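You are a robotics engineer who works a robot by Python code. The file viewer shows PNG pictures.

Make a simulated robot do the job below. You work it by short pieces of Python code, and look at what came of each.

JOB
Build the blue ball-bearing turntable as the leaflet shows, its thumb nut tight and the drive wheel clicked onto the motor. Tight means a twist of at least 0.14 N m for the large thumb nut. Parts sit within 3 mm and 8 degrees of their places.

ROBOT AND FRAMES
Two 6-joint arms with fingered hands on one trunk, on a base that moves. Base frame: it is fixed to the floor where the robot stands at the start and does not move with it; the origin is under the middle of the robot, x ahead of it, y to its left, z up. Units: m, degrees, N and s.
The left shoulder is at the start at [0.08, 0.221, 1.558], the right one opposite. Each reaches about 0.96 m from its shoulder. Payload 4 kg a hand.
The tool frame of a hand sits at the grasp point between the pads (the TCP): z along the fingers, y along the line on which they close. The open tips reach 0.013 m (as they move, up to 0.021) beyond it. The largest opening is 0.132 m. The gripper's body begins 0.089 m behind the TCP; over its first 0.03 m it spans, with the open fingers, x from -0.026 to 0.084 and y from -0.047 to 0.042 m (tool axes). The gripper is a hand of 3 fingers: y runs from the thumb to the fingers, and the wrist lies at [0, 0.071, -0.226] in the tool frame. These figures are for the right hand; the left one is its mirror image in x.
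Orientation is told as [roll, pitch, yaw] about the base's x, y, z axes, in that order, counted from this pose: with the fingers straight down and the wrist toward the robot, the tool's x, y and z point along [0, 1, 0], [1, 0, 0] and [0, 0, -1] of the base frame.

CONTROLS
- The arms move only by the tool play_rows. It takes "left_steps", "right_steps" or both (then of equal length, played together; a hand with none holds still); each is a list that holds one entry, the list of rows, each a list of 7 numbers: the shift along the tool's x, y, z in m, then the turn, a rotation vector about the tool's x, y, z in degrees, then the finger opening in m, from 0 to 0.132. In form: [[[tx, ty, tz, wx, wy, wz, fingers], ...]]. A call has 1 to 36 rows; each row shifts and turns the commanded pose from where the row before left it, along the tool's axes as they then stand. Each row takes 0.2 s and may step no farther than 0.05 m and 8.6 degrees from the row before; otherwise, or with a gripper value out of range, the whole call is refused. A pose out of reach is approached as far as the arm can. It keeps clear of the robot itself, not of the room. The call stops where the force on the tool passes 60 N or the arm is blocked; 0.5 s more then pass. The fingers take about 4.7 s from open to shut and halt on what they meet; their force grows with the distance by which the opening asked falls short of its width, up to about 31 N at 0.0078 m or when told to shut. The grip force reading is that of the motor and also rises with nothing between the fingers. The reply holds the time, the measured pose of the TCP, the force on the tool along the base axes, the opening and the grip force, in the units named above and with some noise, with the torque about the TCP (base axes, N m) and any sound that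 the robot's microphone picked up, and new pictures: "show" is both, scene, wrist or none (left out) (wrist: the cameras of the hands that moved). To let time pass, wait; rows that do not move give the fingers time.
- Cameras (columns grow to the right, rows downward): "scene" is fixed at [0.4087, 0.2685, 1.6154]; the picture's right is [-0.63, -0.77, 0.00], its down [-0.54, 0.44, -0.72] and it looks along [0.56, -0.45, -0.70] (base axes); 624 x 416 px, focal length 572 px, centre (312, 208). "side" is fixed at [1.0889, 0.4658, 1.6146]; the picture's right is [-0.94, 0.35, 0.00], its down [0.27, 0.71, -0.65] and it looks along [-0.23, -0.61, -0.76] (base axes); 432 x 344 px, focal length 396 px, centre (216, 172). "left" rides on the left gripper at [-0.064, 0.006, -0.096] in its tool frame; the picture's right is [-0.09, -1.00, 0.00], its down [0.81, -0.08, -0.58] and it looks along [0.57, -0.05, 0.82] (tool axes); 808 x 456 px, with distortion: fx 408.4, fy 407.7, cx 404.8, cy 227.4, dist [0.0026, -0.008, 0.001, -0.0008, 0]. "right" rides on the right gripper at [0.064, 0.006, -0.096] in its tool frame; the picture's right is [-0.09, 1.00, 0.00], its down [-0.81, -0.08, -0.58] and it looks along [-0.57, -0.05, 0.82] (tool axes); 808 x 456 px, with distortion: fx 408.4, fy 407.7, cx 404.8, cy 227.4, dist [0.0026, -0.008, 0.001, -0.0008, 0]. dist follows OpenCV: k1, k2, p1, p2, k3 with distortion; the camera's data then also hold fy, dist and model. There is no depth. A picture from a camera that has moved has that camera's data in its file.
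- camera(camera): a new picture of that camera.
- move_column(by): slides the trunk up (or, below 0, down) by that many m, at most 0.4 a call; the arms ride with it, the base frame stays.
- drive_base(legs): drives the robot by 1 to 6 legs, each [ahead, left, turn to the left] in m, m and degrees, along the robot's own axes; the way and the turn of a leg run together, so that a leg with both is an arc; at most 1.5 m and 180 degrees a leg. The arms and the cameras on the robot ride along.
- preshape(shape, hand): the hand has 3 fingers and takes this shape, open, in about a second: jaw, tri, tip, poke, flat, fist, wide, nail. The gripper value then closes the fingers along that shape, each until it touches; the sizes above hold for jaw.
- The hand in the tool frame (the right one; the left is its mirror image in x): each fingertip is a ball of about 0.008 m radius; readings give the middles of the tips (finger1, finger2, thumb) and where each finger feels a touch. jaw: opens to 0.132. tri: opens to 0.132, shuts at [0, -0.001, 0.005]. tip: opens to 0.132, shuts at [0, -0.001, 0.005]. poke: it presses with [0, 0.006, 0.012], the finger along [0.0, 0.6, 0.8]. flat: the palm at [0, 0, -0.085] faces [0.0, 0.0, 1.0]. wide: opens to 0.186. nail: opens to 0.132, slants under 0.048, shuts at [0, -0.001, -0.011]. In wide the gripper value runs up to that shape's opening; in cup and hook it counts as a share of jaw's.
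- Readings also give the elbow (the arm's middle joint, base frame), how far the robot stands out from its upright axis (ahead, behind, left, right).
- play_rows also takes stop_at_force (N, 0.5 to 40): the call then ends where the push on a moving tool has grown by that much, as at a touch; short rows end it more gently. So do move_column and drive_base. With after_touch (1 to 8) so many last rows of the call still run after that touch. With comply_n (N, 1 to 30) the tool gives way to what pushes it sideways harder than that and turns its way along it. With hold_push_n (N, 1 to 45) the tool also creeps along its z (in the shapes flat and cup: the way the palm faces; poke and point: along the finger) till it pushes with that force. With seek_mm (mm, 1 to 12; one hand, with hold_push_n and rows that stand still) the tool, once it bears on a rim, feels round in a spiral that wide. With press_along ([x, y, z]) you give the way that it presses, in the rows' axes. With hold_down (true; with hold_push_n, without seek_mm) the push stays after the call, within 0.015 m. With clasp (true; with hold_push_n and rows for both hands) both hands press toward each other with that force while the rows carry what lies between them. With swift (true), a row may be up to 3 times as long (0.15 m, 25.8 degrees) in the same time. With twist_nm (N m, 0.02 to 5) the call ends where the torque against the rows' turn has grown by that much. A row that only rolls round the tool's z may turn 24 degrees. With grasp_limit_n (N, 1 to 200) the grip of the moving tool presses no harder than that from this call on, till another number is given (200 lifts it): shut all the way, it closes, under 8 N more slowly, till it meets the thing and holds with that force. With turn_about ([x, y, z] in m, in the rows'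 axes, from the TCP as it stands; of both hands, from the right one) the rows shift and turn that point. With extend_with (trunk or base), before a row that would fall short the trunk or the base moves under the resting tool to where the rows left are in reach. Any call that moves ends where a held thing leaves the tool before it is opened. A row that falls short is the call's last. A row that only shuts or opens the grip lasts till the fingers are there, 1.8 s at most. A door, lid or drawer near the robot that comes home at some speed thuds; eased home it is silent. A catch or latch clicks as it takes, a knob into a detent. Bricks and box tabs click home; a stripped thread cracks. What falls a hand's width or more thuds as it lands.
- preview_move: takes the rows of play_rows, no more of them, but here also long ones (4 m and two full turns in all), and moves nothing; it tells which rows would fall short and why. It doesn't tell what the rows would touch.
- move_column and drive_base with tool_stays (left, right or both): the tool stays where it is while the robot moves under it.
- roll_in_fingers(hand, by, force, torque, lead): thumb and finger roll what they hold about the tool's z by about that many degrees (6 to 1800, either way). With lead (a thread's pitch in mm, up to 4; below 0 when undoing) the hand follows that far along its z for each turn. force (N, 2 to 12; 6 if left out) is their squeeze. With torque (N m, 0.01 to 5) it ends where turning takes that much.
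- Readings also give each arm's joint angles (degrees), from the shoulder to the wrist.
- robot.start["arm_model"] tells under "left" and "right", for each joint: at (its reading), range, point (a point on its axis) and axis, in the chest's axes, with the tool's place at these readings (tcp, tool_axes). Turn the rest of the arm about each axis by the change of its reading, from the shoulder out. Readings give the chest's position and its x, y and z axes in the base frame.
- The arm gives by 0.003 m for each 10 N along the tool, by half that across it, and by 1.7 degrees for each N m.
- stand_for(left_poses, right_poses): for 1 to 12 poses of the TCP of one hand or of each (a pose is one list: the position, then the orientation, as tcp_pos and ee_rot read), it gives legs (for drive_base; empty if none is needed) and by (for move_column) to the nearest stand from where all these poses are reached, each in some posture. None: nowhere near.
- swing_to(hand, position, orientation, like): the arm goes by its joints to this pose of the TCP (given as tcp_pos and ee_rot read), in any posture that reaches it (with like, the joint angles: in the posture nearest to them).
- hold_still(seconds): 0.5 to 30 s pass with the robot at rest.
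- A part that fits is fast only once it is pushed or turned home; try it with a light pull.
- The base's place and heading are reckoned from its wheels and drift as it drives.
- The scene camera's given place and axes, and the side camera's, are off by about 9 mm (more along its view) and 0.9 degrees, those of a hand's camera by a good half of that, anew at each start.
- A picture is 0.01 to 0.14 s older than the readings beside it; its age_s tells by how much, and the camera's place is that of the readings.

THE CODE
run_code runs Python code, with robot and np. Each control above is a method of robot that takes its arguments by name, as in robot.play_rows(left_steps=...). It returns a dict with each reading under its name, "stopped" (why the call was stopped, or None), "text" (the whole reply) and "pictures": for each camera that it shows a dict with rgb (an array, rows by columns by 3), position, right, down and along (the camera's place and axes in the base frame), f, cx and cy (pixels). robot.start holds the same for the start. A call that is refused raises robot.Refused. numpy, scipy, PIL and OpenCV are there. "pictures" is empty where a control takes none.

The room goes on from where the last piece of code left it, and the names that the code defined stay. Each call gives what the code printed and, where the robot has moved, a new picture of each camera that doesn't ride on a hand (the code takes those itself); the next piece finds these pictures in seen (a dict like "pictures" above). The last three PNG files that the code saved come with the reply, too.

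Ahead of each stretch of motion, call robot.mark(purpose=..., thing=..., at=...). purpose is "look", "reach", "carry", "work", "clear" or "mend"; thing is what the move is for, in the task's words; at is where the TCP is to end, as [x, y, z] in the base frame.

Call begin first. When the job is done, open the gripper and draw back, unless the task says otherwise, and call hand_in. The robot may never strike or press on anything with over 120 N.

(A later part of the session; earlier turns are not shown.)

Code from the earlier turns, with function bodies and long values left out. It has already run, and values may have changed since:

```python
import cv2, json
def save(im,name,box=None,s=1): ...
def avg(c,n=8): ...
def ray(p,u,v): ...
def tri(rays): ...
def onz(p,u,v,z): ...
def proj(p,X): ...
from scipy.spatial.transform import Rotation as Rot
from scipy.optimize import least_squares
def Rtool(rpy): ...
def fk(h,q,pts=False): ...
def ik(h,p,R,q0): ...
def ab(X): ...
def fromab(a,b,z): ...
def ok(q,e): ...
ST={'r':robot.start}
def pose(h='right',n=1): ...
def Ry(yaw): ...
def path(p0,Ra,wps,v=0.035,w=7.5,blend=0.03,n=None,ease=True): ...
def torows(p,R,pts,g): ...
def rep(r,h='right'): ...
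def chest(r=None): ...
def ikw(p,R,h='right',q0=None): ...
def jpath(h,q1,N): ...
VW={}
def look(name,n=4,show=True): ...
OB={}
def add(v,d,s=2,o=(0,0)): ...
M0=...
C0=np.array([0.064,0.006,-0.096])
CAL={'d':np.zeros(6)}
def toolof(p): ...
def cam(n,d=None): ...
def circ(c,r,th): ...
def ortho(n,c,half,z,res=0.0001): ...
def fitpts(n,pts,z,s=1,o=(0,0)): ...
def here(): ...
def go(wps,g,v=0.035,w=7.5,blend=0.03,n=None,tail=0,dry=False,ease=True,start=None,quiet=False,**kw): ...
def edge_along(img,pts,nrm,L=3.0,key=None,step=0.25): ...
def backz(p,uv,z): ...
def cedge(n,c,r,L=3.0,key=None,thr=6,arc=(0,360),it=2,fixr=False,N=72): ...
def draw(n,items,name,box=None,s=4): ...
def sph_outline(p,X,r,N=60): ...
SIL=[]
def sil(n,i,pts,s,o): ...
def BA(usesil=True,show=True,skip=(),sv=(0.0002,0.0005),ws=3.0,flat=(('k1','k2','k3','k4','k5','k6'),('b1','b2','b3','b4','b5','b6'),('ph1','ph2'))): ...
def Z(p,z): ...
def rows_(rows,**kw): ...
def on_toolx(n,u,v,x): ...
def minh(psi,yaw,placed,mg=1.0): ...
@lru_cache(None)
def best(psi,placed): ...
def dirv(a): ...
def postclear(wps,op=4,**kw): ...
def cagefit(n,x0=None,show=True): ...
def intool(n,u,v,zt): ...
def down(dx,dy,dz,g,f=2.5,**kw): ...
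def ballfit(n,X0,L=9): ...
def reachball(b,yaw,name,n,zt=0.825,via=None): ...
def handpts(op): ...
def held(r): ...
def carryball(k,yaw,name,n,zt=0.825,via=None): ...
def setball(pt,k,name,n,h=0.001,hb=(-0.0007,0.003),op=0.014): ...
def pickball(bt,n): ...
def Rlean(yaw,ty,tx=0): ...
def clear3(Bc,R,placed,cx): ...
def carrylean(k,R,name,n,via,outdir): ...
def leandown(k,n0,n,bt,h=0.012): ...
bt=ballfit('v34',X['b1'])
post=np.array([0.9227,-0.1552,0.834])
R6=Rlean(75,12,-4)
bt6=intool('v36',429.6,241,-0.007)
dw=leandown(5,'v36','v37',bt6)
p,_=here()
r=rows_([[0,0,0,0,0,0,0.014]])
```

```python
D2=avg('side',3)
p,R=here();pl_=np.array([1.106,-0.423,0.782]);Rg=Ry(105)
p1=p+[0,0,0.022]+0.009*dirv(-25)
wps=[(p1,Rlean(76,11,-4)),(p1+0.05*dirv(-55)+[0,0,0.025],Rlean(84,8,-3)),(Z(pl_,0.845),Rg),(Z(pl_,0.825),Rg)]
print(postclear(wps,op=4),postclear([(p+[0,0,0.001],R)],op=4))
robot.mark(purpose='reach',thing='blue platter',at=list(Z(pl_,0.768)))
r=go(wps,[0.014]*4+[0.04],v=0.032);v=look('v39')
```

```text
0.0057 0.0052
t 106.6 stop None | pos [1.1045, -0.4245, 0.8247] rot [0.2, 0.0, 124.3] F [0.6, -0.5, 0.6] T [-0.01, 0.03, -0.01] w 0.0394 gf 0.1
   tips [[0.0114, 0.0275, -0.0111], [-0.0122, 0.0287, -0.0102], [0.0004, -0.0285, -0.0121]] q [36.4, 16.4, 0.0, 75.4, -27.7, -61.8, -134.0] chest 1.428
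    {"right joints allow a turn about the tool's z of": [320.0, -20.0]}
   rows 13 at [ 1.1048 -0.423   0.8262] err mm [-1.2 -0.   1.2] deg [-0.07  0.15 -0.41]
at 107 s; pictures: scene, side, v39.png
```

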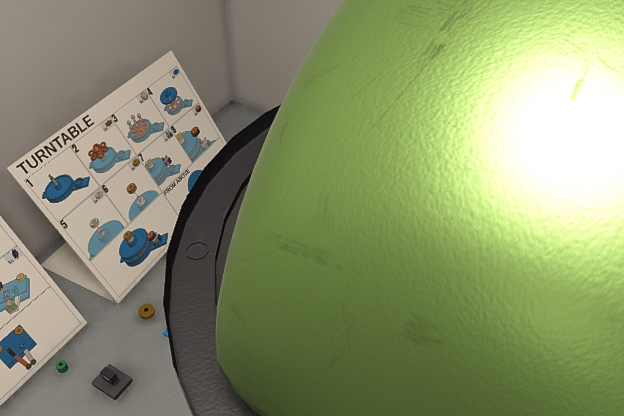

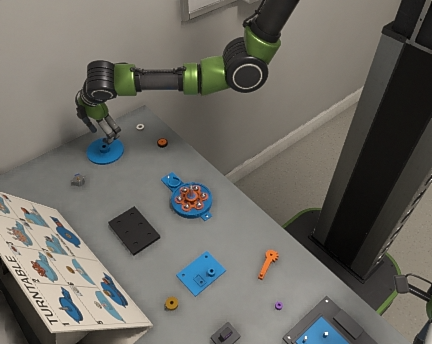

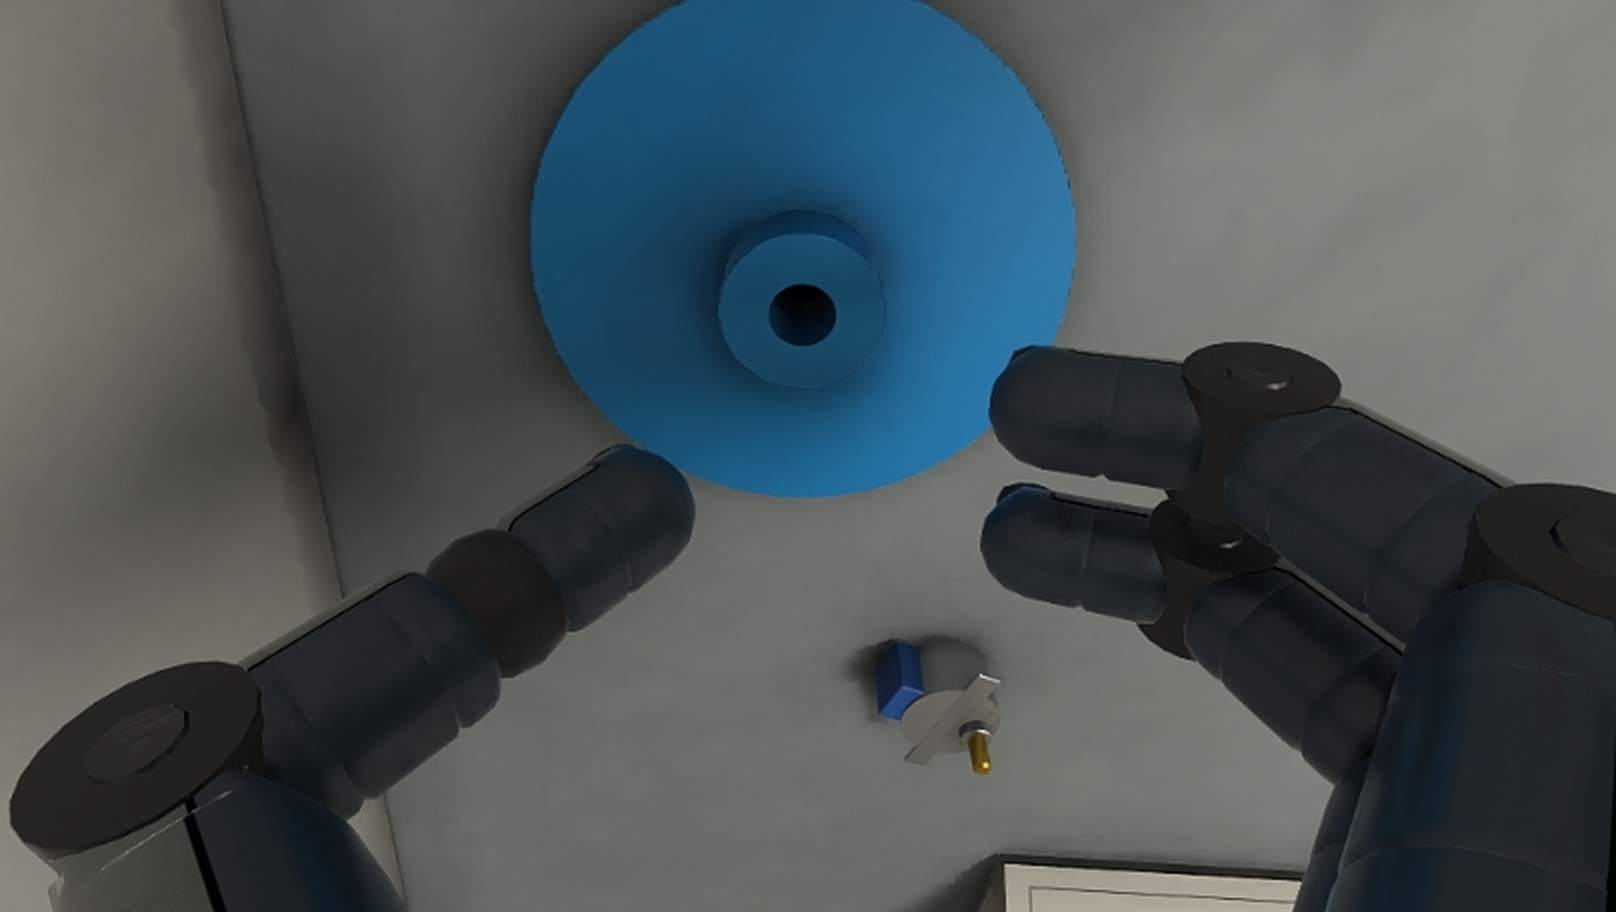

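```python
n='v39';p=cam(n);t,R=toolof(VW[n])
for zz in (0.766,0.768,0.770):
    c0,_=fitpts(n,[(531,235),(600,410),(810,497),(1040,370),(1076,215),(990,50),(610,50)],zz,2)
    c,r_,e=cedge(n,[c0[0],c0[1],zz],c0[2],L=3,key=(1,0,-1),thr=10,N=120);print('disc',c,r_,len(e))
for zz in (0.780,0.783,0.786):
    c0,_=fitpts(n,[(719,310),(803,233),(886,308),(805,388),(745,365),(860,253)],zz,2)
    c,r_,e=cedge(n,[c0[0],c0[1],zz],0.0063,L=3,key=(0,0,1));print('hub',c0,'hole',c,r_,len(e),R.T@(c-t))
print('table end',ab(onz(p,110,0,0.762)),ab(onz(p,170,295,0.762)))
save(VW[n]['rgb'],'a.png',(420,305,520,400),10)
save(VW['v0']['rgb'],'b.png',(10,40,90,110),12)
```

```text
disc [ 1.1072 -0.4273  0.766 ] 0.055733417867389175 97
disc [ 1.1064 -0.4277  0.768 ] 0.05503419702379847 97
disc [ 1.1057 -0.4281  0.77  ] 0.05433497618020831 97
hub [ 1.1072 -0.4273  0.0162] hole [ 1.1074 -0.4272  0.78  ] 0.00652832940296997 72 [ 0.0001 -0.005   0.0462]
hub [ 1.1059 -0.428   0.0159] hole [ 1.1062 -0.4279  0.783 ] 0.0063936504934170605 72 [ 0.0015 -0.0049  0.0432]
hub [ 1.1047 -0.4286  0.0156] hole [ 1.105  -0.4286  0.786 ] 0.006258972644484941 72 [ 0.0029 -0.0047  0.0402]
table end [ 0.8637 -0.8848  0.762 ] [ 1.0087 -0.8863  0.762 ]
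at 107 s; pictures: a.png, b.png
```

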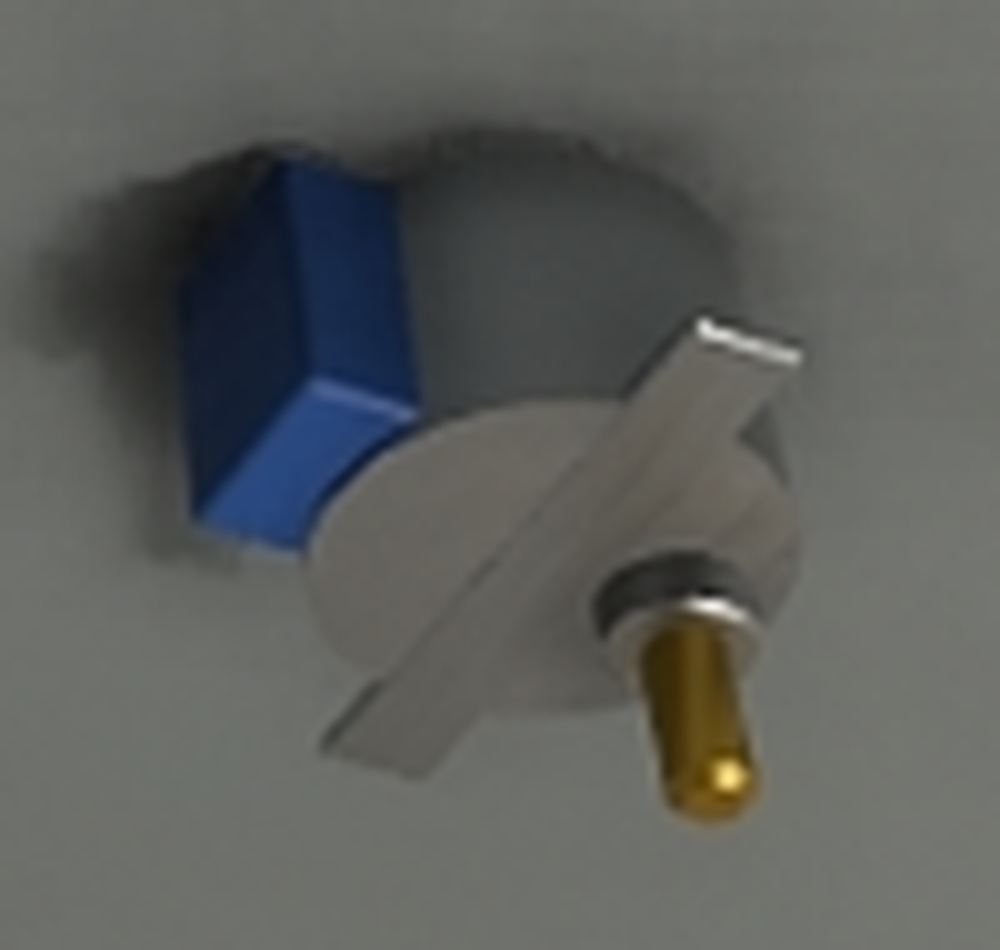

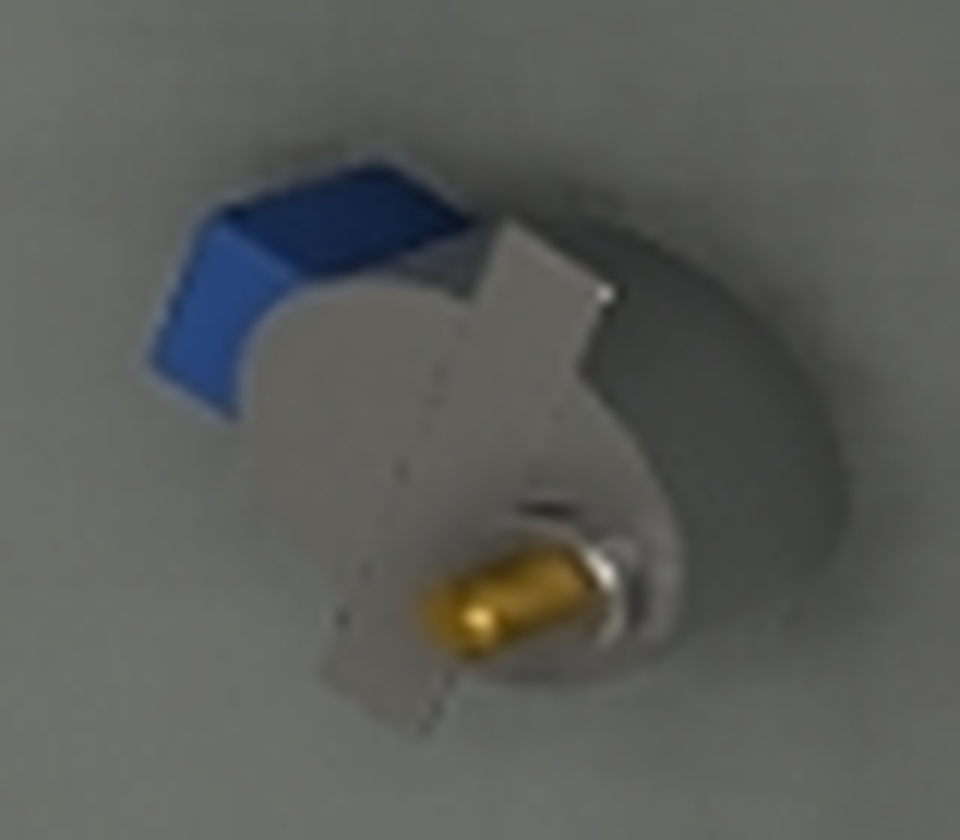

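```python
pl_=np.array([1.1065,-0.4277,0.782]);HP_=np.array([0,0.0022,0]);pg=pl_-Rg@HP_
r=go([(Z(pg,0.805),Rg),(Z(pg,0.788),Rg)],0.04,v=0.016);v=look('v40')
t,R=toolof(v);c,r_,e=cedge('v40',pl_,0.0064,L=8,key=(0,0,1));print(c,r_,len(e),R.T@(c-t));dt=R.T@(c-t)
```

```text
t 108.1 stop None | pos [1.1071, -0.4292, 0.7862] rot [0.1, 0.0, 124.8] F [-0.4, -0.4, -0.1] T [0.0, 0.01, -0.01] w 0.0394 gf 0.1
   tips [[0.0114, 0.0275, -0.0111], [-0.0122, 0.0287, -0.0102], [0.0004, -0.0285, -0.0121]] q [37.0, 18.0, 0.0, 66.6, -29.2, -55.0, -131.1] chest 1.428
    {"right joints allow a turn about the tool's z of": [90.0, -20.0]}
   rows 5 at [ 1.1066 -0.429   0.7866] err mm [-1.2  0.5 -1.4] deg [-0.11  0.17  0.08]
[ 1.1063 -0.4286  0.782 ] 0.006417364914829528 72 [-0.      0.0005  0.0046]
at 108 s; pictures: scene, side, v40.png
```

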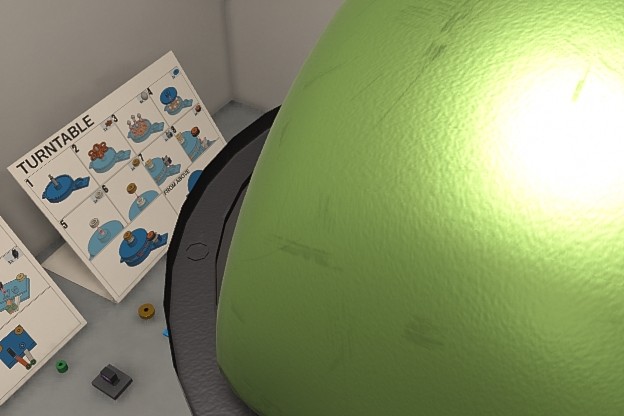

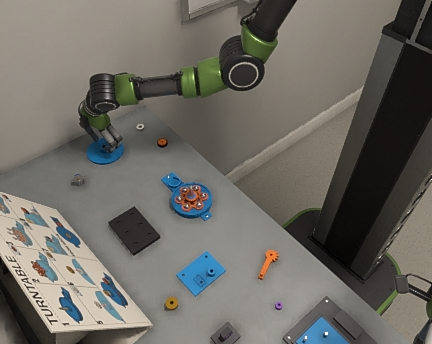

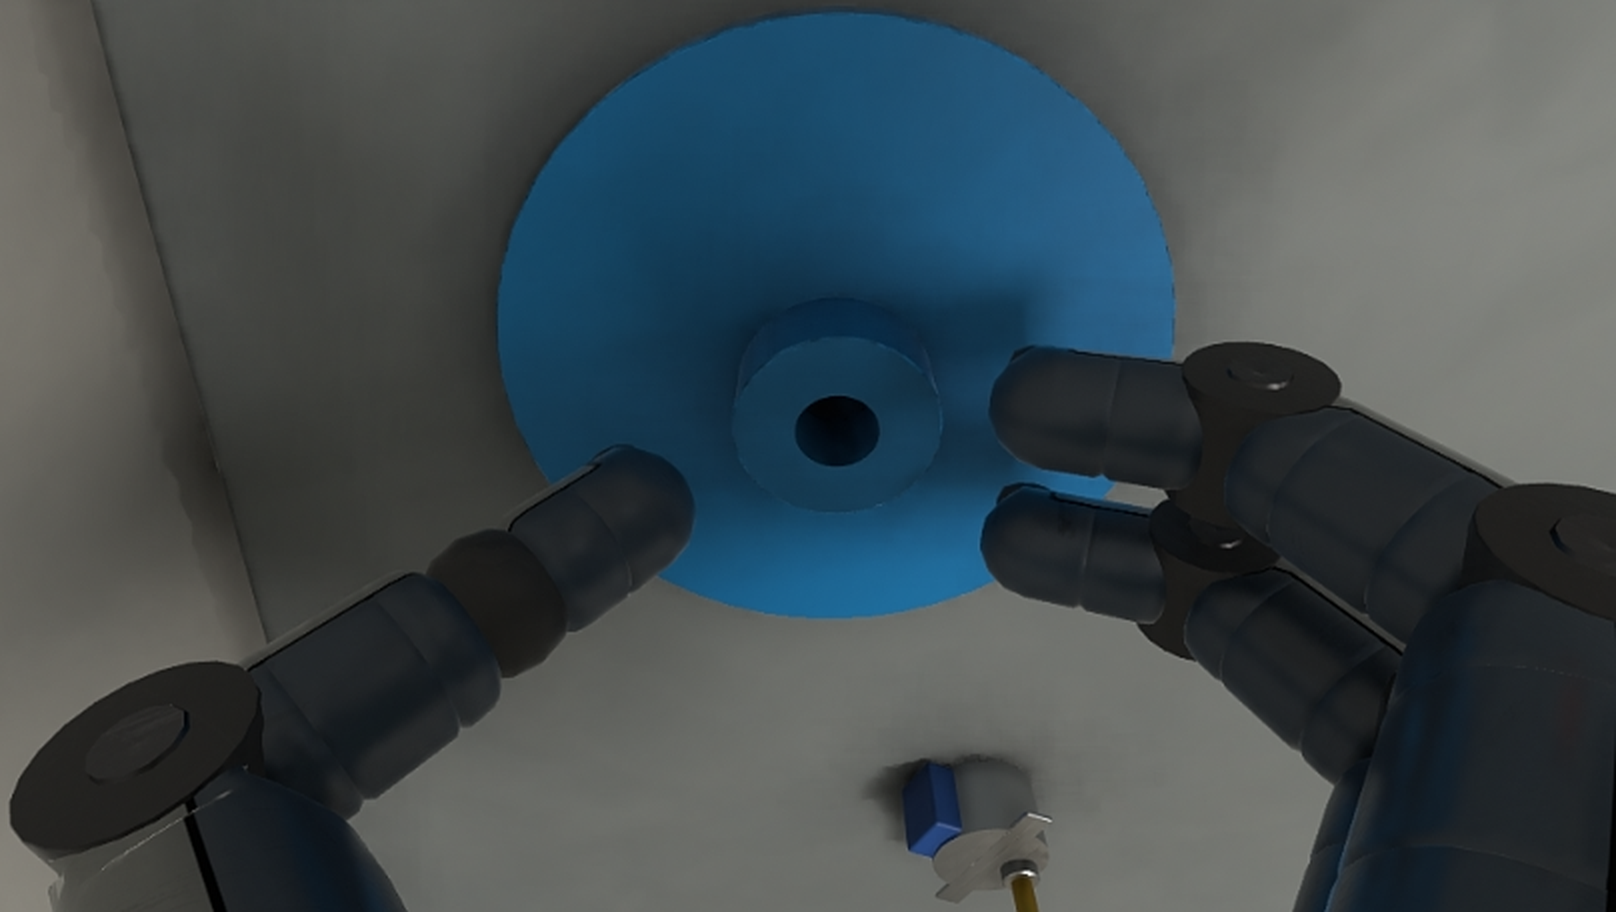

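```python
r=down(dt[0]+0.0003,dt[1]-0.0022,dt[2]+0.014,0.04)
r=rows_([[0,0,0,0,0,0,0.0]],grasp_limit_n=12);v=look('v41')
t,R=toolof(v);c,r_,e=cedge('v41',pl_,0.0064,L=8,key=(0,0,1));print(c,r_,len(e),R.T@(c-t))
c,r_,e=cedge('v41',Z(c,0.768),0.055,L=5,key=(1,0,-1),thr=10,N=120);print(c,r_,len(e),R.T@(c-t))
```

```text
t 110.2 stop None | pos [1.1097, -0.431, 0.768] rot [0.1, 0.0, 124.8] F [0.0, -0.7, -0.6] T [0.02, 0.05, 0.01] w 0.0394 gf 0.1
   tips [[0.0114, 0.0275, -0.0111], [-0.0122, 0.0287, -0.0102], [0.0004, -0.0285, -0.0121]] q [37.2, 19.3, 0.0, 61.5, -30.6, -51.6, -128.9] chest 1.428
    {"right joints allow a turn about the tool's z of": [70.0, -20.0]}
   at [ 1.1093 -0.4304  0.7667]
t 111.4 stop None | pos [1.1097, -0.4307, 0.7683] rot [0.1, -0.1, 124.8] F [-0.2, -0.3, 0.9] T [0.09, 0.0, 0.01] w 0.0245 gf 12.0
   tips [[0.0127, 0.021, -0.0114], [-0.0125, 0.02, -0.0111], [-0.0001, -0.0195, -0.0124]] q [37.2, 19.3, 0.0, 61.5, -30.5, -51.7, -129.0] chest 1.428
    {'left_mean force': [0.14, -0.11, 0.31], 'right_mean force': [0.04, -0.03, 0.16], 'right_touch': [[0.0083, 0.0159, -0.0071], [-0.0067, 0.016, -0.0061], [-0.0001, -0.0128, -0.0132]], "right joints allow a turn about the tool's z of": [70.0, -20.0]}
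   at [ 1.1093 -0.4302  0.7669]
[ 1.1079 -0.4286  0.782 ] 0.006410730755721561 72 [ 0.0004  0.0022 -0.0151]
[ 1.1077 -0.4292  0.768 ] 0.05465208168863751 74 [ 0.0007  0.0018 -0.0011]
at 111 s; pictures: scene, side, v41.png
```

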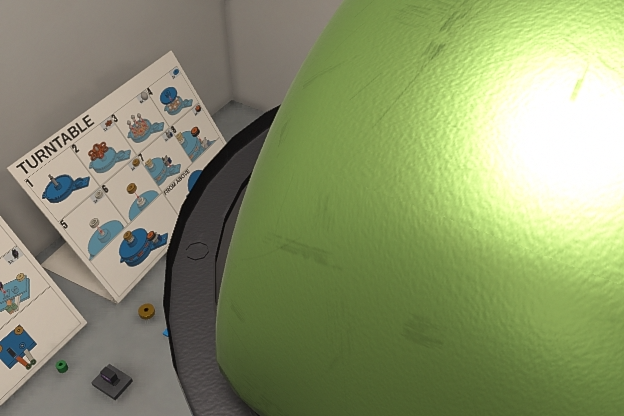

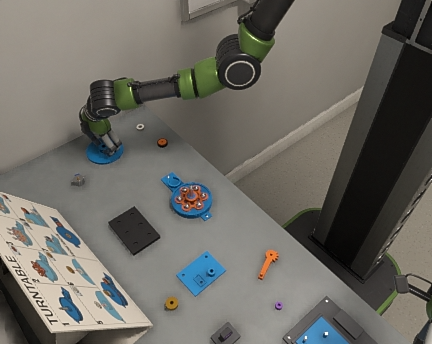

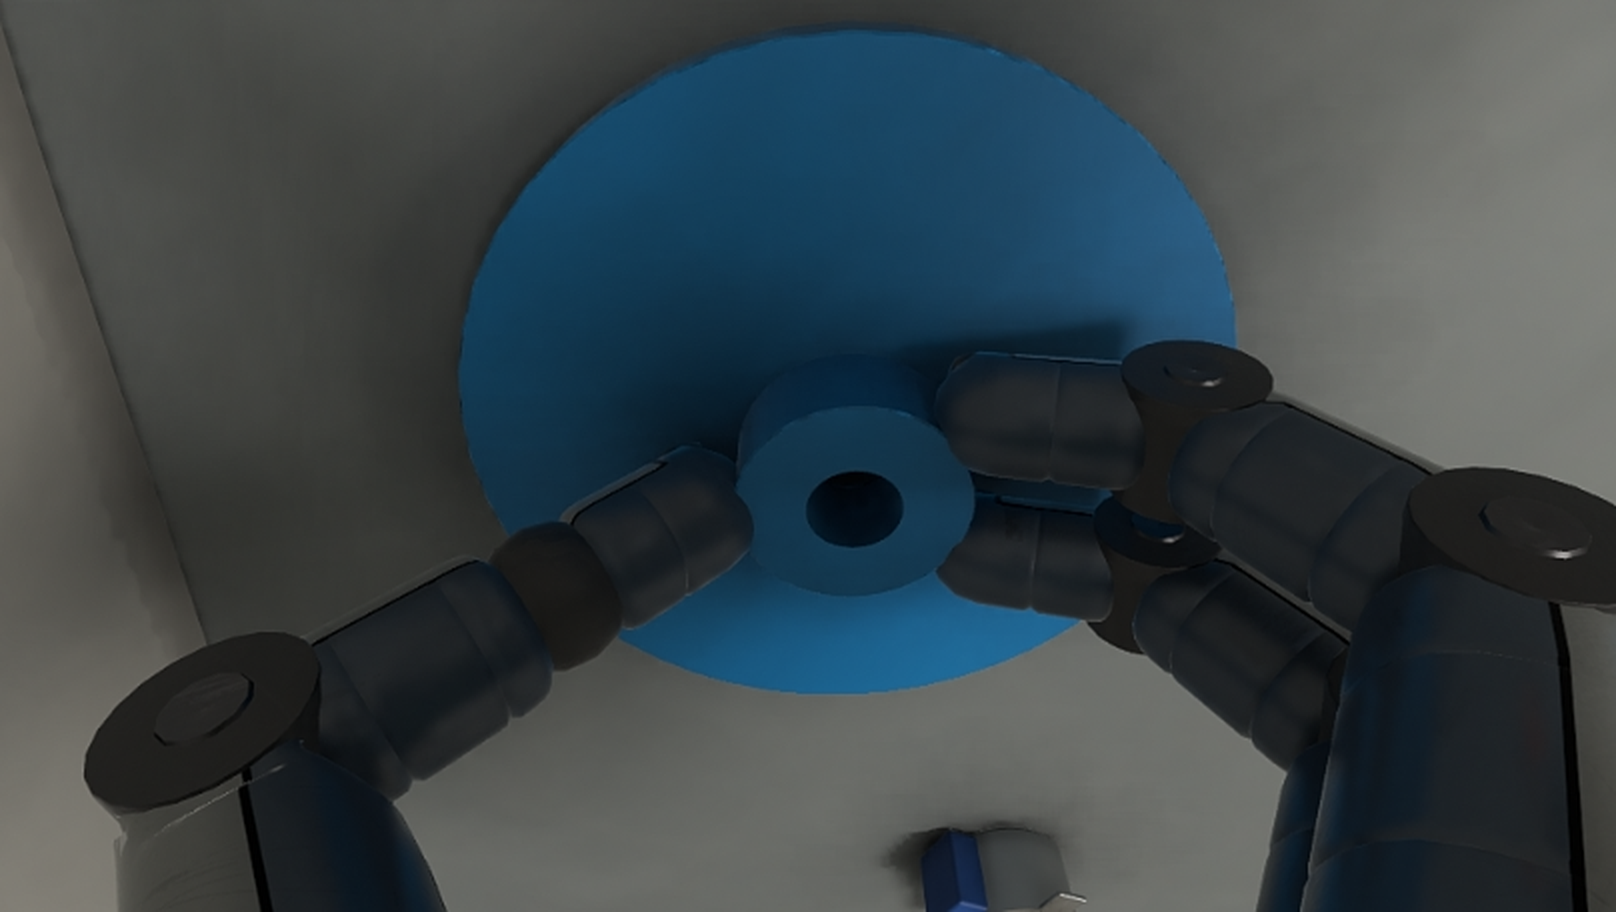

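```python
HP_=np.array([0.0002,0.002,0]);p,R=here();Rg=Ry(115);pp=post-Rg@HP_
robot.mark(purpose='carry',thing='blue platter',at=list(Z(pp,0.797)))
r=go([(Z(p,0.83),R),(Z(0.45*p+0.55*pp,0.868),Ry(112)),(Z(pp,0.866),Rg),(Z(pp,0.849),Rg)],0.0,v=0.03,blend=0.04);v=look('v42')
```

```text
t 115.9 stop None | pos [0.9211, -0.1602, 0.8474] rot [-0.4, 0.3, 135.1] F [0.0, 0.4, -1.6] T [0.01, 0.0, 0.0] w 0.024 gf 12.2
   tips [[0.0127, 0.021, -0.0114], [-0.0125, 0.02, -0.0111], [0.0001, -0.0199, -0.0117]] q [-3.5, -13.3, 0.0, 112.8, -37.1, -83.4, -112.2] chest 1.4277
    {'right_touch': [[0.0084, 0.0157, -0.008], [-0.0066, 0.0146, -0.0058], [-0.0004, -0.0143, -0.0123]], "right joints allow a turn about the tool's z of": [50.0, -50.0]}
   rows 16 at [ 0.9219 -0.1595  0.8474] err mm [-2.3 -3.  -1.6] deg [ 0.12 -0.51  0.33]
at 116 s; pictures: scene, side, v42.png
```

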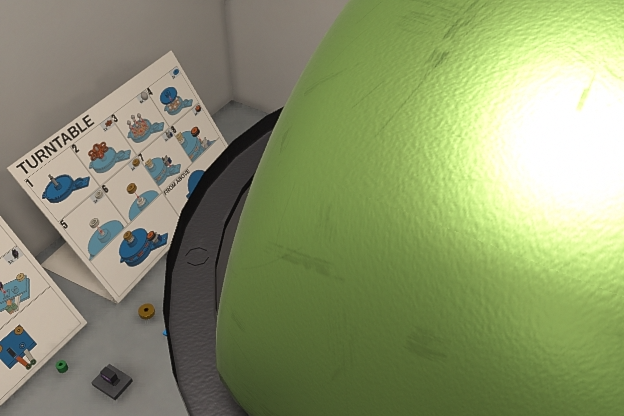

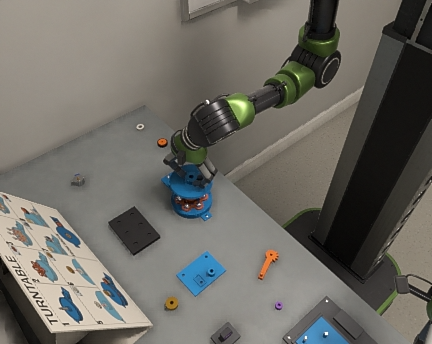

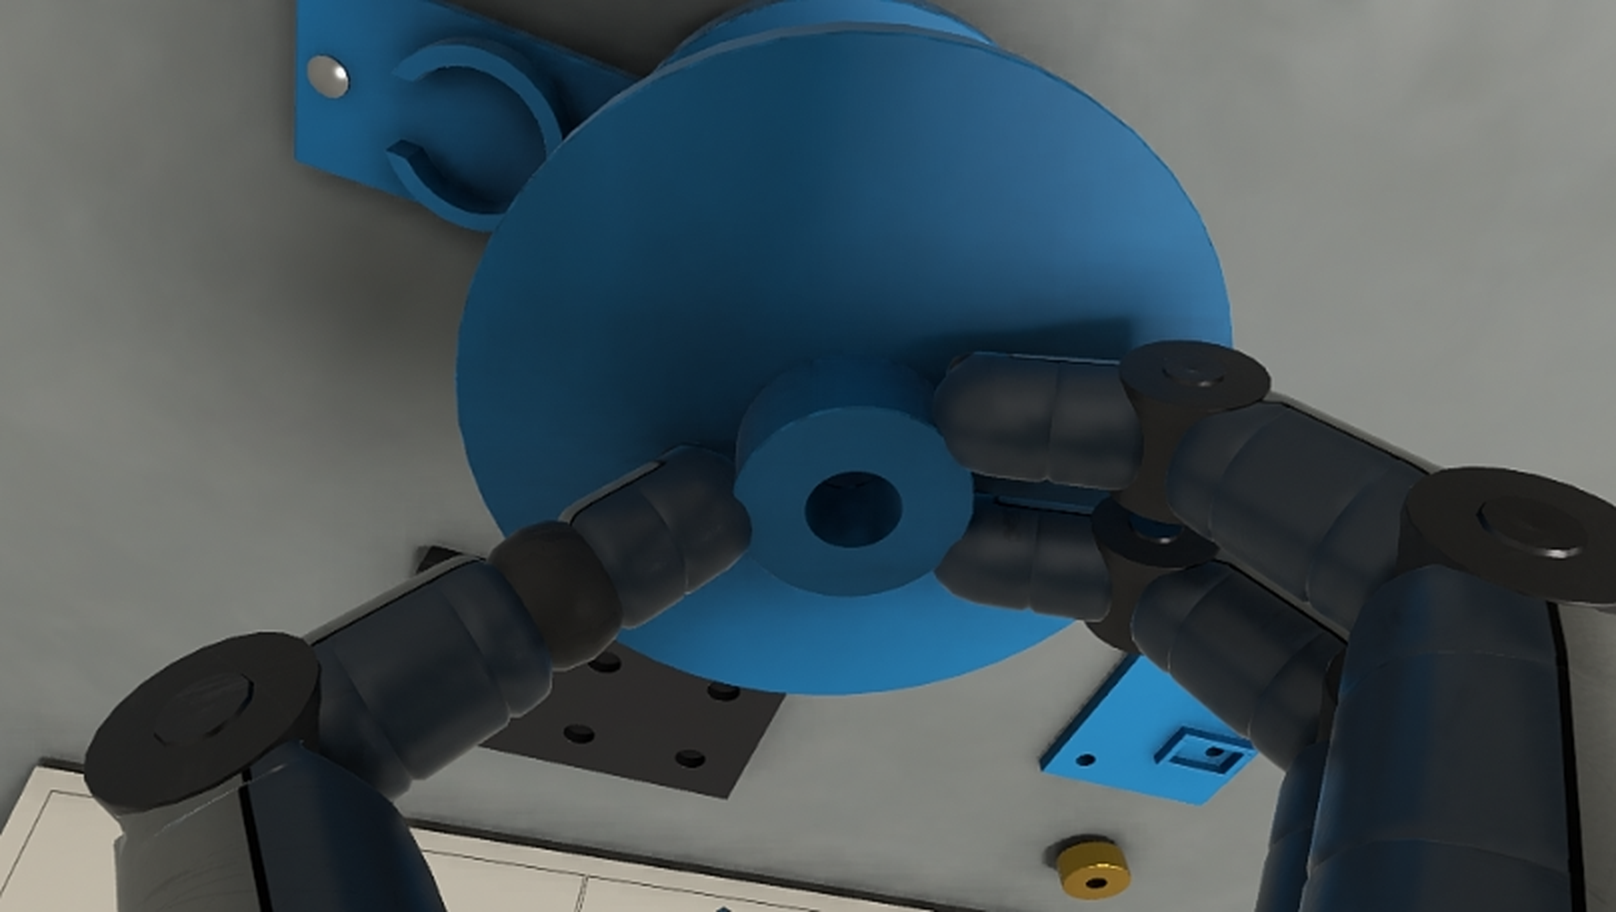

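```python
add('v42',{'screwA':(328,76),'sO1':(392,72),'sO2':(386,151),'sI2':(406,158),'sI1':(413,81),'ph2':(1086,760),'nut':(1097,883),'tray2':(727,799)})
add('v38',{'screwA':(240,465),'sO1':(268,407),'sO2':(324,492),'sI1':(291,399),'post':(985,333),'screwB':(1292,73)})
add('v28',{'sO1':(321,37),'sO2':(243,121),'sI2':(271,149),'sI1':(356,71)})
add('v24',{'sO1':(26,298),'sO2':(95,393),'sI1':(53,295),'post':(654,559),'screwB':(1192,184)})
add('v33',{'sO2':(482,62),'sI2':(511,97),'sI1':(613,18),'post':(971,854),'ph2':(779,811),'nut':(718,876)})
add('v14',{'post':(698,376),'ph1':(874,783),'ph2':(689,865)})
add('v36',{'screwA':(48,499),'sO1':(85,432),'sO2':(147,528),'post':(853,305),'screwB':(1196,69)},2.5,(140,0))
add('v27',{'sO1':(145,9),'sO2':(61,96),'sI2':(90,125),'sI1':(175,44),'post':(578,891)},2.5,(140,0))
import inspect
def BA(usesil=True,show=True,skip=(),sv=(0.0008,0.0012),ws=3.0,flat=(('k1','k2','k3','k4','k5','k6'),('b1','b2','b3','b4','b5','b6'),('ph1','ph2'),('sO1','sO2','sI1','sI2'))):
    ks=[k for k in OB if len([v for v in OB[k] if v not in skip])>1];vs=sorted({v for k in ks for v in OB[k] if v not in skip})
    X0=np.array([tri([ray(cam(v),*uv) for v,uv in OB[k].items() if v not in skip])[0] for k in ks])
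    idx={v:[i for i,k in enumerate(ks) if v in OB[k]] for v in vs};uvs={v:np.array([OB[ks[i]][v] for i in idx[v]]) for v in vs}
    TT={v:toolof(VW[v]) for v in VW};fl=[[ks.index(k) for k in g if k in ks] for g in flat]
    def cm(n,d):
        p=dict(VW[n]);t,R=TT[n];Rc=R@M0@cv2.Rodrigues(d[3:6].copy())[0];p['position']=t+R@(C0+d[:3]);p['right'],p['down'],p['along']=Rc.T;return p
    def f(x,det=False):
        d=x[:6];rt=x[6:8];dv=x[8:8+6*len(vs)].reshape(-1,6);X=x[8+6*len(vs):].reshape(-1,3);res=[d[:3]/0.004,d[3:]/0.008,(rt-[0.008,0.009])/0.0004,(dv[:,:3]/sv[0]).ravel(),(dv[:,3:]/sv[1]).ravel()];info={}
        for g in fl: res.append((X[g,2]-X[g,2].mean())/0.0002)
        for j,v in enumerate(vs):
            e=proj(cm(v,d+dv[j]),X[idx[v]])-uvs[v];res.append(e.ravel()/0.4)
            if det: info[v]=(round(float(np.sqrt((e**2).mean())),2),[ks[idx[v][i]] for i in np.where(np.linalg.norm(e,axis=1)>1.2)[0]],np.round(dv[j]*1000,2));DV[v]=dv[j].copy()
        if usesil:
            for j,(n,i,uv) in enumerate(SIL):
                p=cm(n,d);t,R=TT[n];c=t+R@VW[n]['tips'][i]-p['position'];D_=np.linalg.norm(c)
                e=(np.arccos(backz(p,uv,None)@c/D_)-np.arcsin(rt[int(i==2)]/D_))*408;res.append(e/ws)
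        return info if det else np.concatenate(res)
    s=least_squares(f,np.r_[CAL['d'],0.008,0.009,np.zeros(6*len(vs)),X0.ravel()],x_scale=1e-3,loss='soft_l1',f_scale=2,max_nfev=12)
    cov=np.linalg.inv(s.jac.T@s.jac);print('d',s.x[:8]*1000,'sd',np.sqrt(np.diag(cov))[:8]*1000)
    inf=f(s.x,True)
    if show:
        for k,v in inf.items(): print(k,v)
    return s.x[:6],dict(zip(ks,s.x[8+6*len(vs):].reshape(-1,3)))
DV={}
d,X=BA();CAL['d']=d
for k in ['post','screwA','screwB','sO1','sO2','sI1','sI2','nut','b1']: print(k,X[k],ab(X[k]))
def tool_ba(n,Xw):
    p=cam(n,CAL['d']+DV[n]);xc=np.array([p['right'],p['down'],p['along']])@(Xw-p['position'])
    return C0+CAL['d'][:3]+M0@Rot.from_rotvec(CAL['d'][3:]).as_matrix()@xc
t,R=toolof(VW['v42']);print('post in tool',tool_ba('v42',X['post']),R.T@(X['post']-t))
for zt in (-0.0145,-0.0155):
    c,r_,e=cedge('v42',t+R@np.array([0,0.002,zt]),0.0064,L=8,key=(0,0,1));print(r_,len(e),R.T@(c-t))
    c,r_,e=cedge('v42',t+R@np.array([0,0.002,zt+0.014]),0.055,L=5,key=(1,0,-1),thr=10,N=120);print(r_,len(e),R.T@(c-t))
```

```text
d [ 4.6491 -3.9794 -2.8602  1.6704  4.3317 -1.0706  8.3511  9.3523] sd [0.4405 0.3755 0.6429 1.4643 1.9343 1.8676 0.2678 0.3046]
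v0 (0.33, ['pc2'], array([-0.15,  0.68, -0.03, -0.27, -0.06, -0.12]))
v1 (0.26, [], array([-0.65, -0.78, -0.14, -0.23, -0.29,  0.22]))
v10 (0.03, [], array([ 0.43,  0.43,  0.67,  0.1 ,  0.04, -0.02]))
v11 (0.26, [], array([ 0.09,  0.18,  0.17,  0.12,  0.96, -1.1 ]))
v14 (0.14, [], array([ 0.16, -0.12, -0.49, -0.35, -0.37,  0.19]))
v2 (0.23, [], array([ 0.11,  0.02, -0.17,  0.13,  0.24,  0.21]))
v24 (0.15, [], array([ 0.97, -0.34,  0.91,  0.2 ,  0.08, -0.49]))
v27 (0.2, [], array([-0.57, -1.37, -0.13, -0.12, -0.16, -0.16]))
v28 (0.55, ['sI1'], array([-0.29, -0.07, -0.09, -0.05,  0.09, -0.11]))
v3 (0.13, [], array([-0.74, -0.38, -0.22, -0.17, -0.07,  0.02]))
v33 (0.29, [], array([ 0.33, -0.55, -0.22,  0.3 , -0.64,  0.31]))
v36 (0.36, [], array([ 0.46,  0.16, -0.85,  0.42, -0.13,  0.44]))
v38 (0.35, [], array([-0.1 ,  0.36,  0.03,  0.18, -0.17, -0.22]))
v4 (0.06, [], array([-0.23,  0.98, -0.19, -0.08,  0.26, -0.15]))
v42 (0.34, [], array([ 0.09,  0.7 , -0.04,  0.18,  0.42, -0.55]))
v5 (0.45, [], array([-0.34,  0.01,  0.41, -0.03, -0.16, -0.51]))
v7 (0.57, [], array([ 0.4 , -0.  ,  0.82,  0.54,  0.39,  0.5 ]))
v8 (0.48, ['pc2'], array([ 0.36,  0.24, -0.32, -0.76, -0.33,  0.84]))
v9 (0.21, [], array([ 0.35, -0.01,  0.73, -0.08, -0.14,  0.47]))
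post [ 0.9224 -0.1558  0.8327] [ 0.8159 -0.4577  0.8327]
screwA [ 0.9585 -0.2597  0.7677] [ 0.8149 -0.5676  0.7677]
screwB [ 0.9012 -0.0949  0.7659] [ 0.8165 -0.3931  0.7659]
sO1 [ 0.9464 -0.2482  0.7751] [ 0.8073 -0.5527  0.7751]
sO2 [ 0.9608 -0.2431  0.7751] [ 0.8226 -0.5527  0.7751]
sI1 [ 0.9449 -0.2441  0.7753] [ 0.8073 -0.5483  0.7753]
sI2 [ 0.9594 -0.2392  0.7754] [ 0.8226 -0.5487  0.7754]
nut [1.0537 0.101  0.7745] [ 1.0261 -0.2601  0.7745]
b1 [ 1.1221 -0.1497  0.7772] [ 1.006  -0.5192  0.7772]
post in tool [-0.0029  0.0015  0.0148] [-0.0028  0.0023  0.0147]
0.006475487927487207 72 [ 0.0002  0.002  -0.0145]
0.05530928042139211 34 [ 0.0003  0.0009 -0.0005]
0.0063984305058170385 72 [ 0.001   0.002  -0.0155]
0.05537385931496099 48 [ 0.0014 -0.0002 -0.0015]
at 116 s; pictures: none, as the robot has not moved
```

```python
HP_=np.array([0.0006,0.0018,0.0055]);t,R=here();pw=t+R@np.array([-0.0029,0.0018,0.0148]);pp=pw-Rg@HP_
r=go([(Z(pp,0.843),Rg),(Z(pp,0.8265),Rg)],0.0,v=0.0045,blend=0.002,stop_at_force=3);v=look('v43',n=6,show=False)
draw('v43',[(X['post'],0.003)],'a.png',(370,200,490,310),8)
```

```text
t 117.7 stop None | pos [0.9249, -0.1574, 0.8269] rot [0.2, -0.1, 134.5] F [-0.2, 0.2, -0.6] T [0.01, 0.0, -0.04] w 0.024 gf 12.2
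   tips [[0.0127, 0.021, -0.0114], [-0.0125, 0.02, -0.0111], [0.0001, -0.0199, -0.0117]] q [-3.6, -12.1, 0.0, 108.3, -37.2, -81.8, -110.3] chest 1.4277
    {'right_touch': [[0.0077, 0.0157, -0.0087], [-0.0073, 0.0153, -0.0059], [-0.0001, -0.0143, -0.0121]], "right joints allow a turn about the tool's z of": [50.0, -50.0]}
   rows 7 at [ 0.9273 -0.1555  0.8274] err mm [2.7 1.5 0.9] deg [-0.01  0.22 -0.15]
at 118 s; pictures: scene, side, a.png
```

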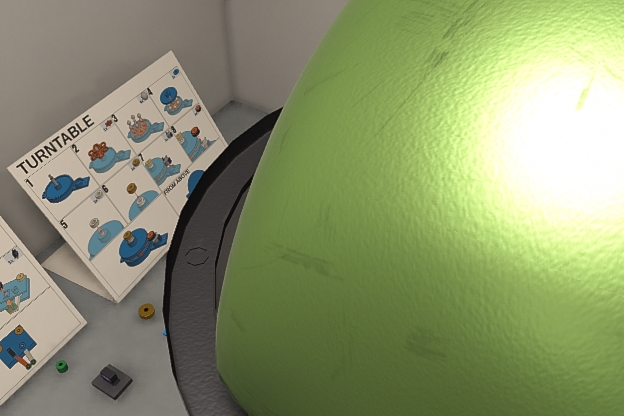

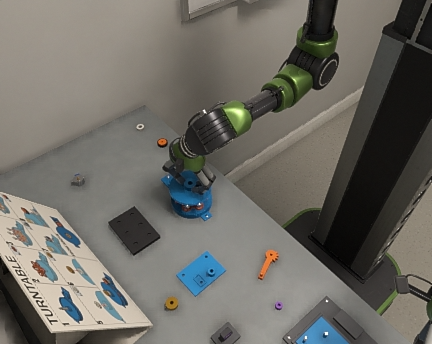

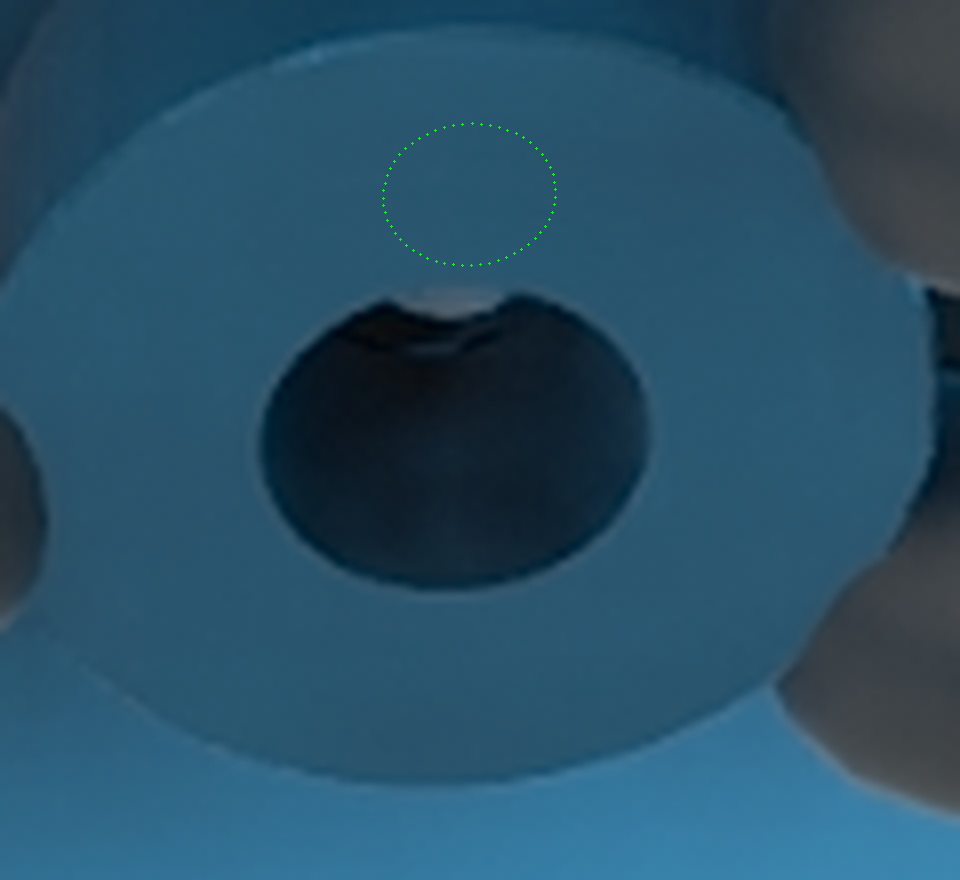

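```python
print(intool('v43',370+450/8,200+316/8,-0.006),intool('v43',370+450/8,200+316/8,-0.007))
def track(n,ref,keys,half=9,rad=10):
    # match plane-warped patches from view ref into view n
    pr_=cam(ref,CAL['d']+DV[ref]);pn=cam(n);out={}
    for k in keys:
        u0=proj(pn,X[k])[0];ui=np.round(u0).astype(int)
        if ui[0]<half+rad or ui[1]<half+rad or ui[0]>807-half-rad or ui[1]>455-half-rad: continue
        g=np.arange(-half,half)+0.5;uv=np.stack(np.meshgrid(u0[0]+g,u0[1]+g),-1).reshape(-1,2)
        ur=proj(pr_,backz(pn,uv,X[k][2])).reshape(2*half,2*half,2).astype('float32')-0.5
        T=cv2.remap(pr_['rgb'].astype('float32'),ur[...,0],ur[...,1],cv2.INTER_CUBIC)
        I=pn['rgb'][ui[1]-half-rad:ui[1]+half+rad,ui[0]-half-rad:ui[0]+half+rad].astype('float32')
        m=cv2.matchTemplate(I,T,cv2.TM_CCOEFF_NORMED);m=cv2.resize(m,None,fx=9,fy=9,interpolation=cv2.INTER_CUBIC);j,i=np.unravel_index(m.argmax(),m.shape)
        if m.max()>0.8: out[k]=(ui[0]+(i-4)/9-rad,ui[1]+(j-4)/9-rad)
    return out
def pnp(n,obs):
    ks=list(obs);Xs=np.array([X[k] for k in ks]);uv=np.array([obs[k] for k in ks])
    s=least_squares(lambda dv:np.r_[(proj(cam(n,CAL['d']+dv),Xs)-uv).ravel()/0.4,dv[:3]/0.001,dv[3:]/0.001],np.zeros(6),x_scale=1e-3,loss='soft_l1',f_scale=2)
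    DV[n]=s.x;print('pnp',ks,np.round(s.x*1000,2),'res',np.round(s.fun[:-6]*0.4,1))
pnp('v43',track('v43','v42',['screwA','sO1','sO2','ph2','tray2','pc2']));print(tool_ba('v43',X['post']),tool_ba('v43',X['post']-[0,0,0.014]))
```

```text
[-0.0009  0.0022 -0.006 ] [-0.0002  0.0022 -0.007 ]
pnp ['screwA', 'sO1', 'sO2', 'ph2', 'tray2', 'pc2'] [ 1.52  0.88  0.37  0.39  0.07 -0.23] res [-0.1 -0.2  0.4  0.1 -0.4  0.1  0.1 -0.1 -0.   0.   0.  -0.1]
[ 0.0021  0.0023 -0.0057] [0.0021 0.0022 0.0083]
at 118 s; pictures: none, as the robot has not moved
```

```python
r=rows_([[0.0012,0.0003,0.0006,0,0,0,0],[0.0003,0.0001,0.0015,0,0,0,0]]+[[0,0,0.002,0,0,0,0]]*2+[[0,0,0.004,0,0,0,0]]*5+[[0,0,0.0015,0,0,0,0]]*5,stop_at_force=4)
v=look('v44')
```

```text
t 121.2 stop stopped in row 14 (right hand): the force on the tool changed by as much as was asked; the commanded pose now lies on the row's line, as far along as the tool got | pos [0.9222, -0.1584, 0.7972] rot [0.2, -0.1, 134.5] F [0.4, 1.6, -1.3] T [0.02, 0.02, 0.07] w 0.0241 gf 12.0
   tips [[0.0115, 0.0205, -0.0109], [-0.0125, 0.02, -0.0111], [0.0001, -0.0199, -0.0117]] q [-3.5, -12.1, 0.0, 103.4, -37.7, -77.8, -107.3] chest 1.4276
    {'right_touch': [[0.0079, 0.0151, -0.0069], [-0.0068, 0.0145, -0.0042], [-0.0001, -0.014, -0.0123]], "right joints allow a turn about the tool's z of": [60.0, -50.0], 'stopped in row 14 (right hand)': "the force on the tool changed by as much as was asked; the commanded pose now lies on the row's line, as far along as the tool got"}
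   at [ 0.9236 -0.1564  0.7963]
at 121 s; pictures: scene, side, v44.png
```

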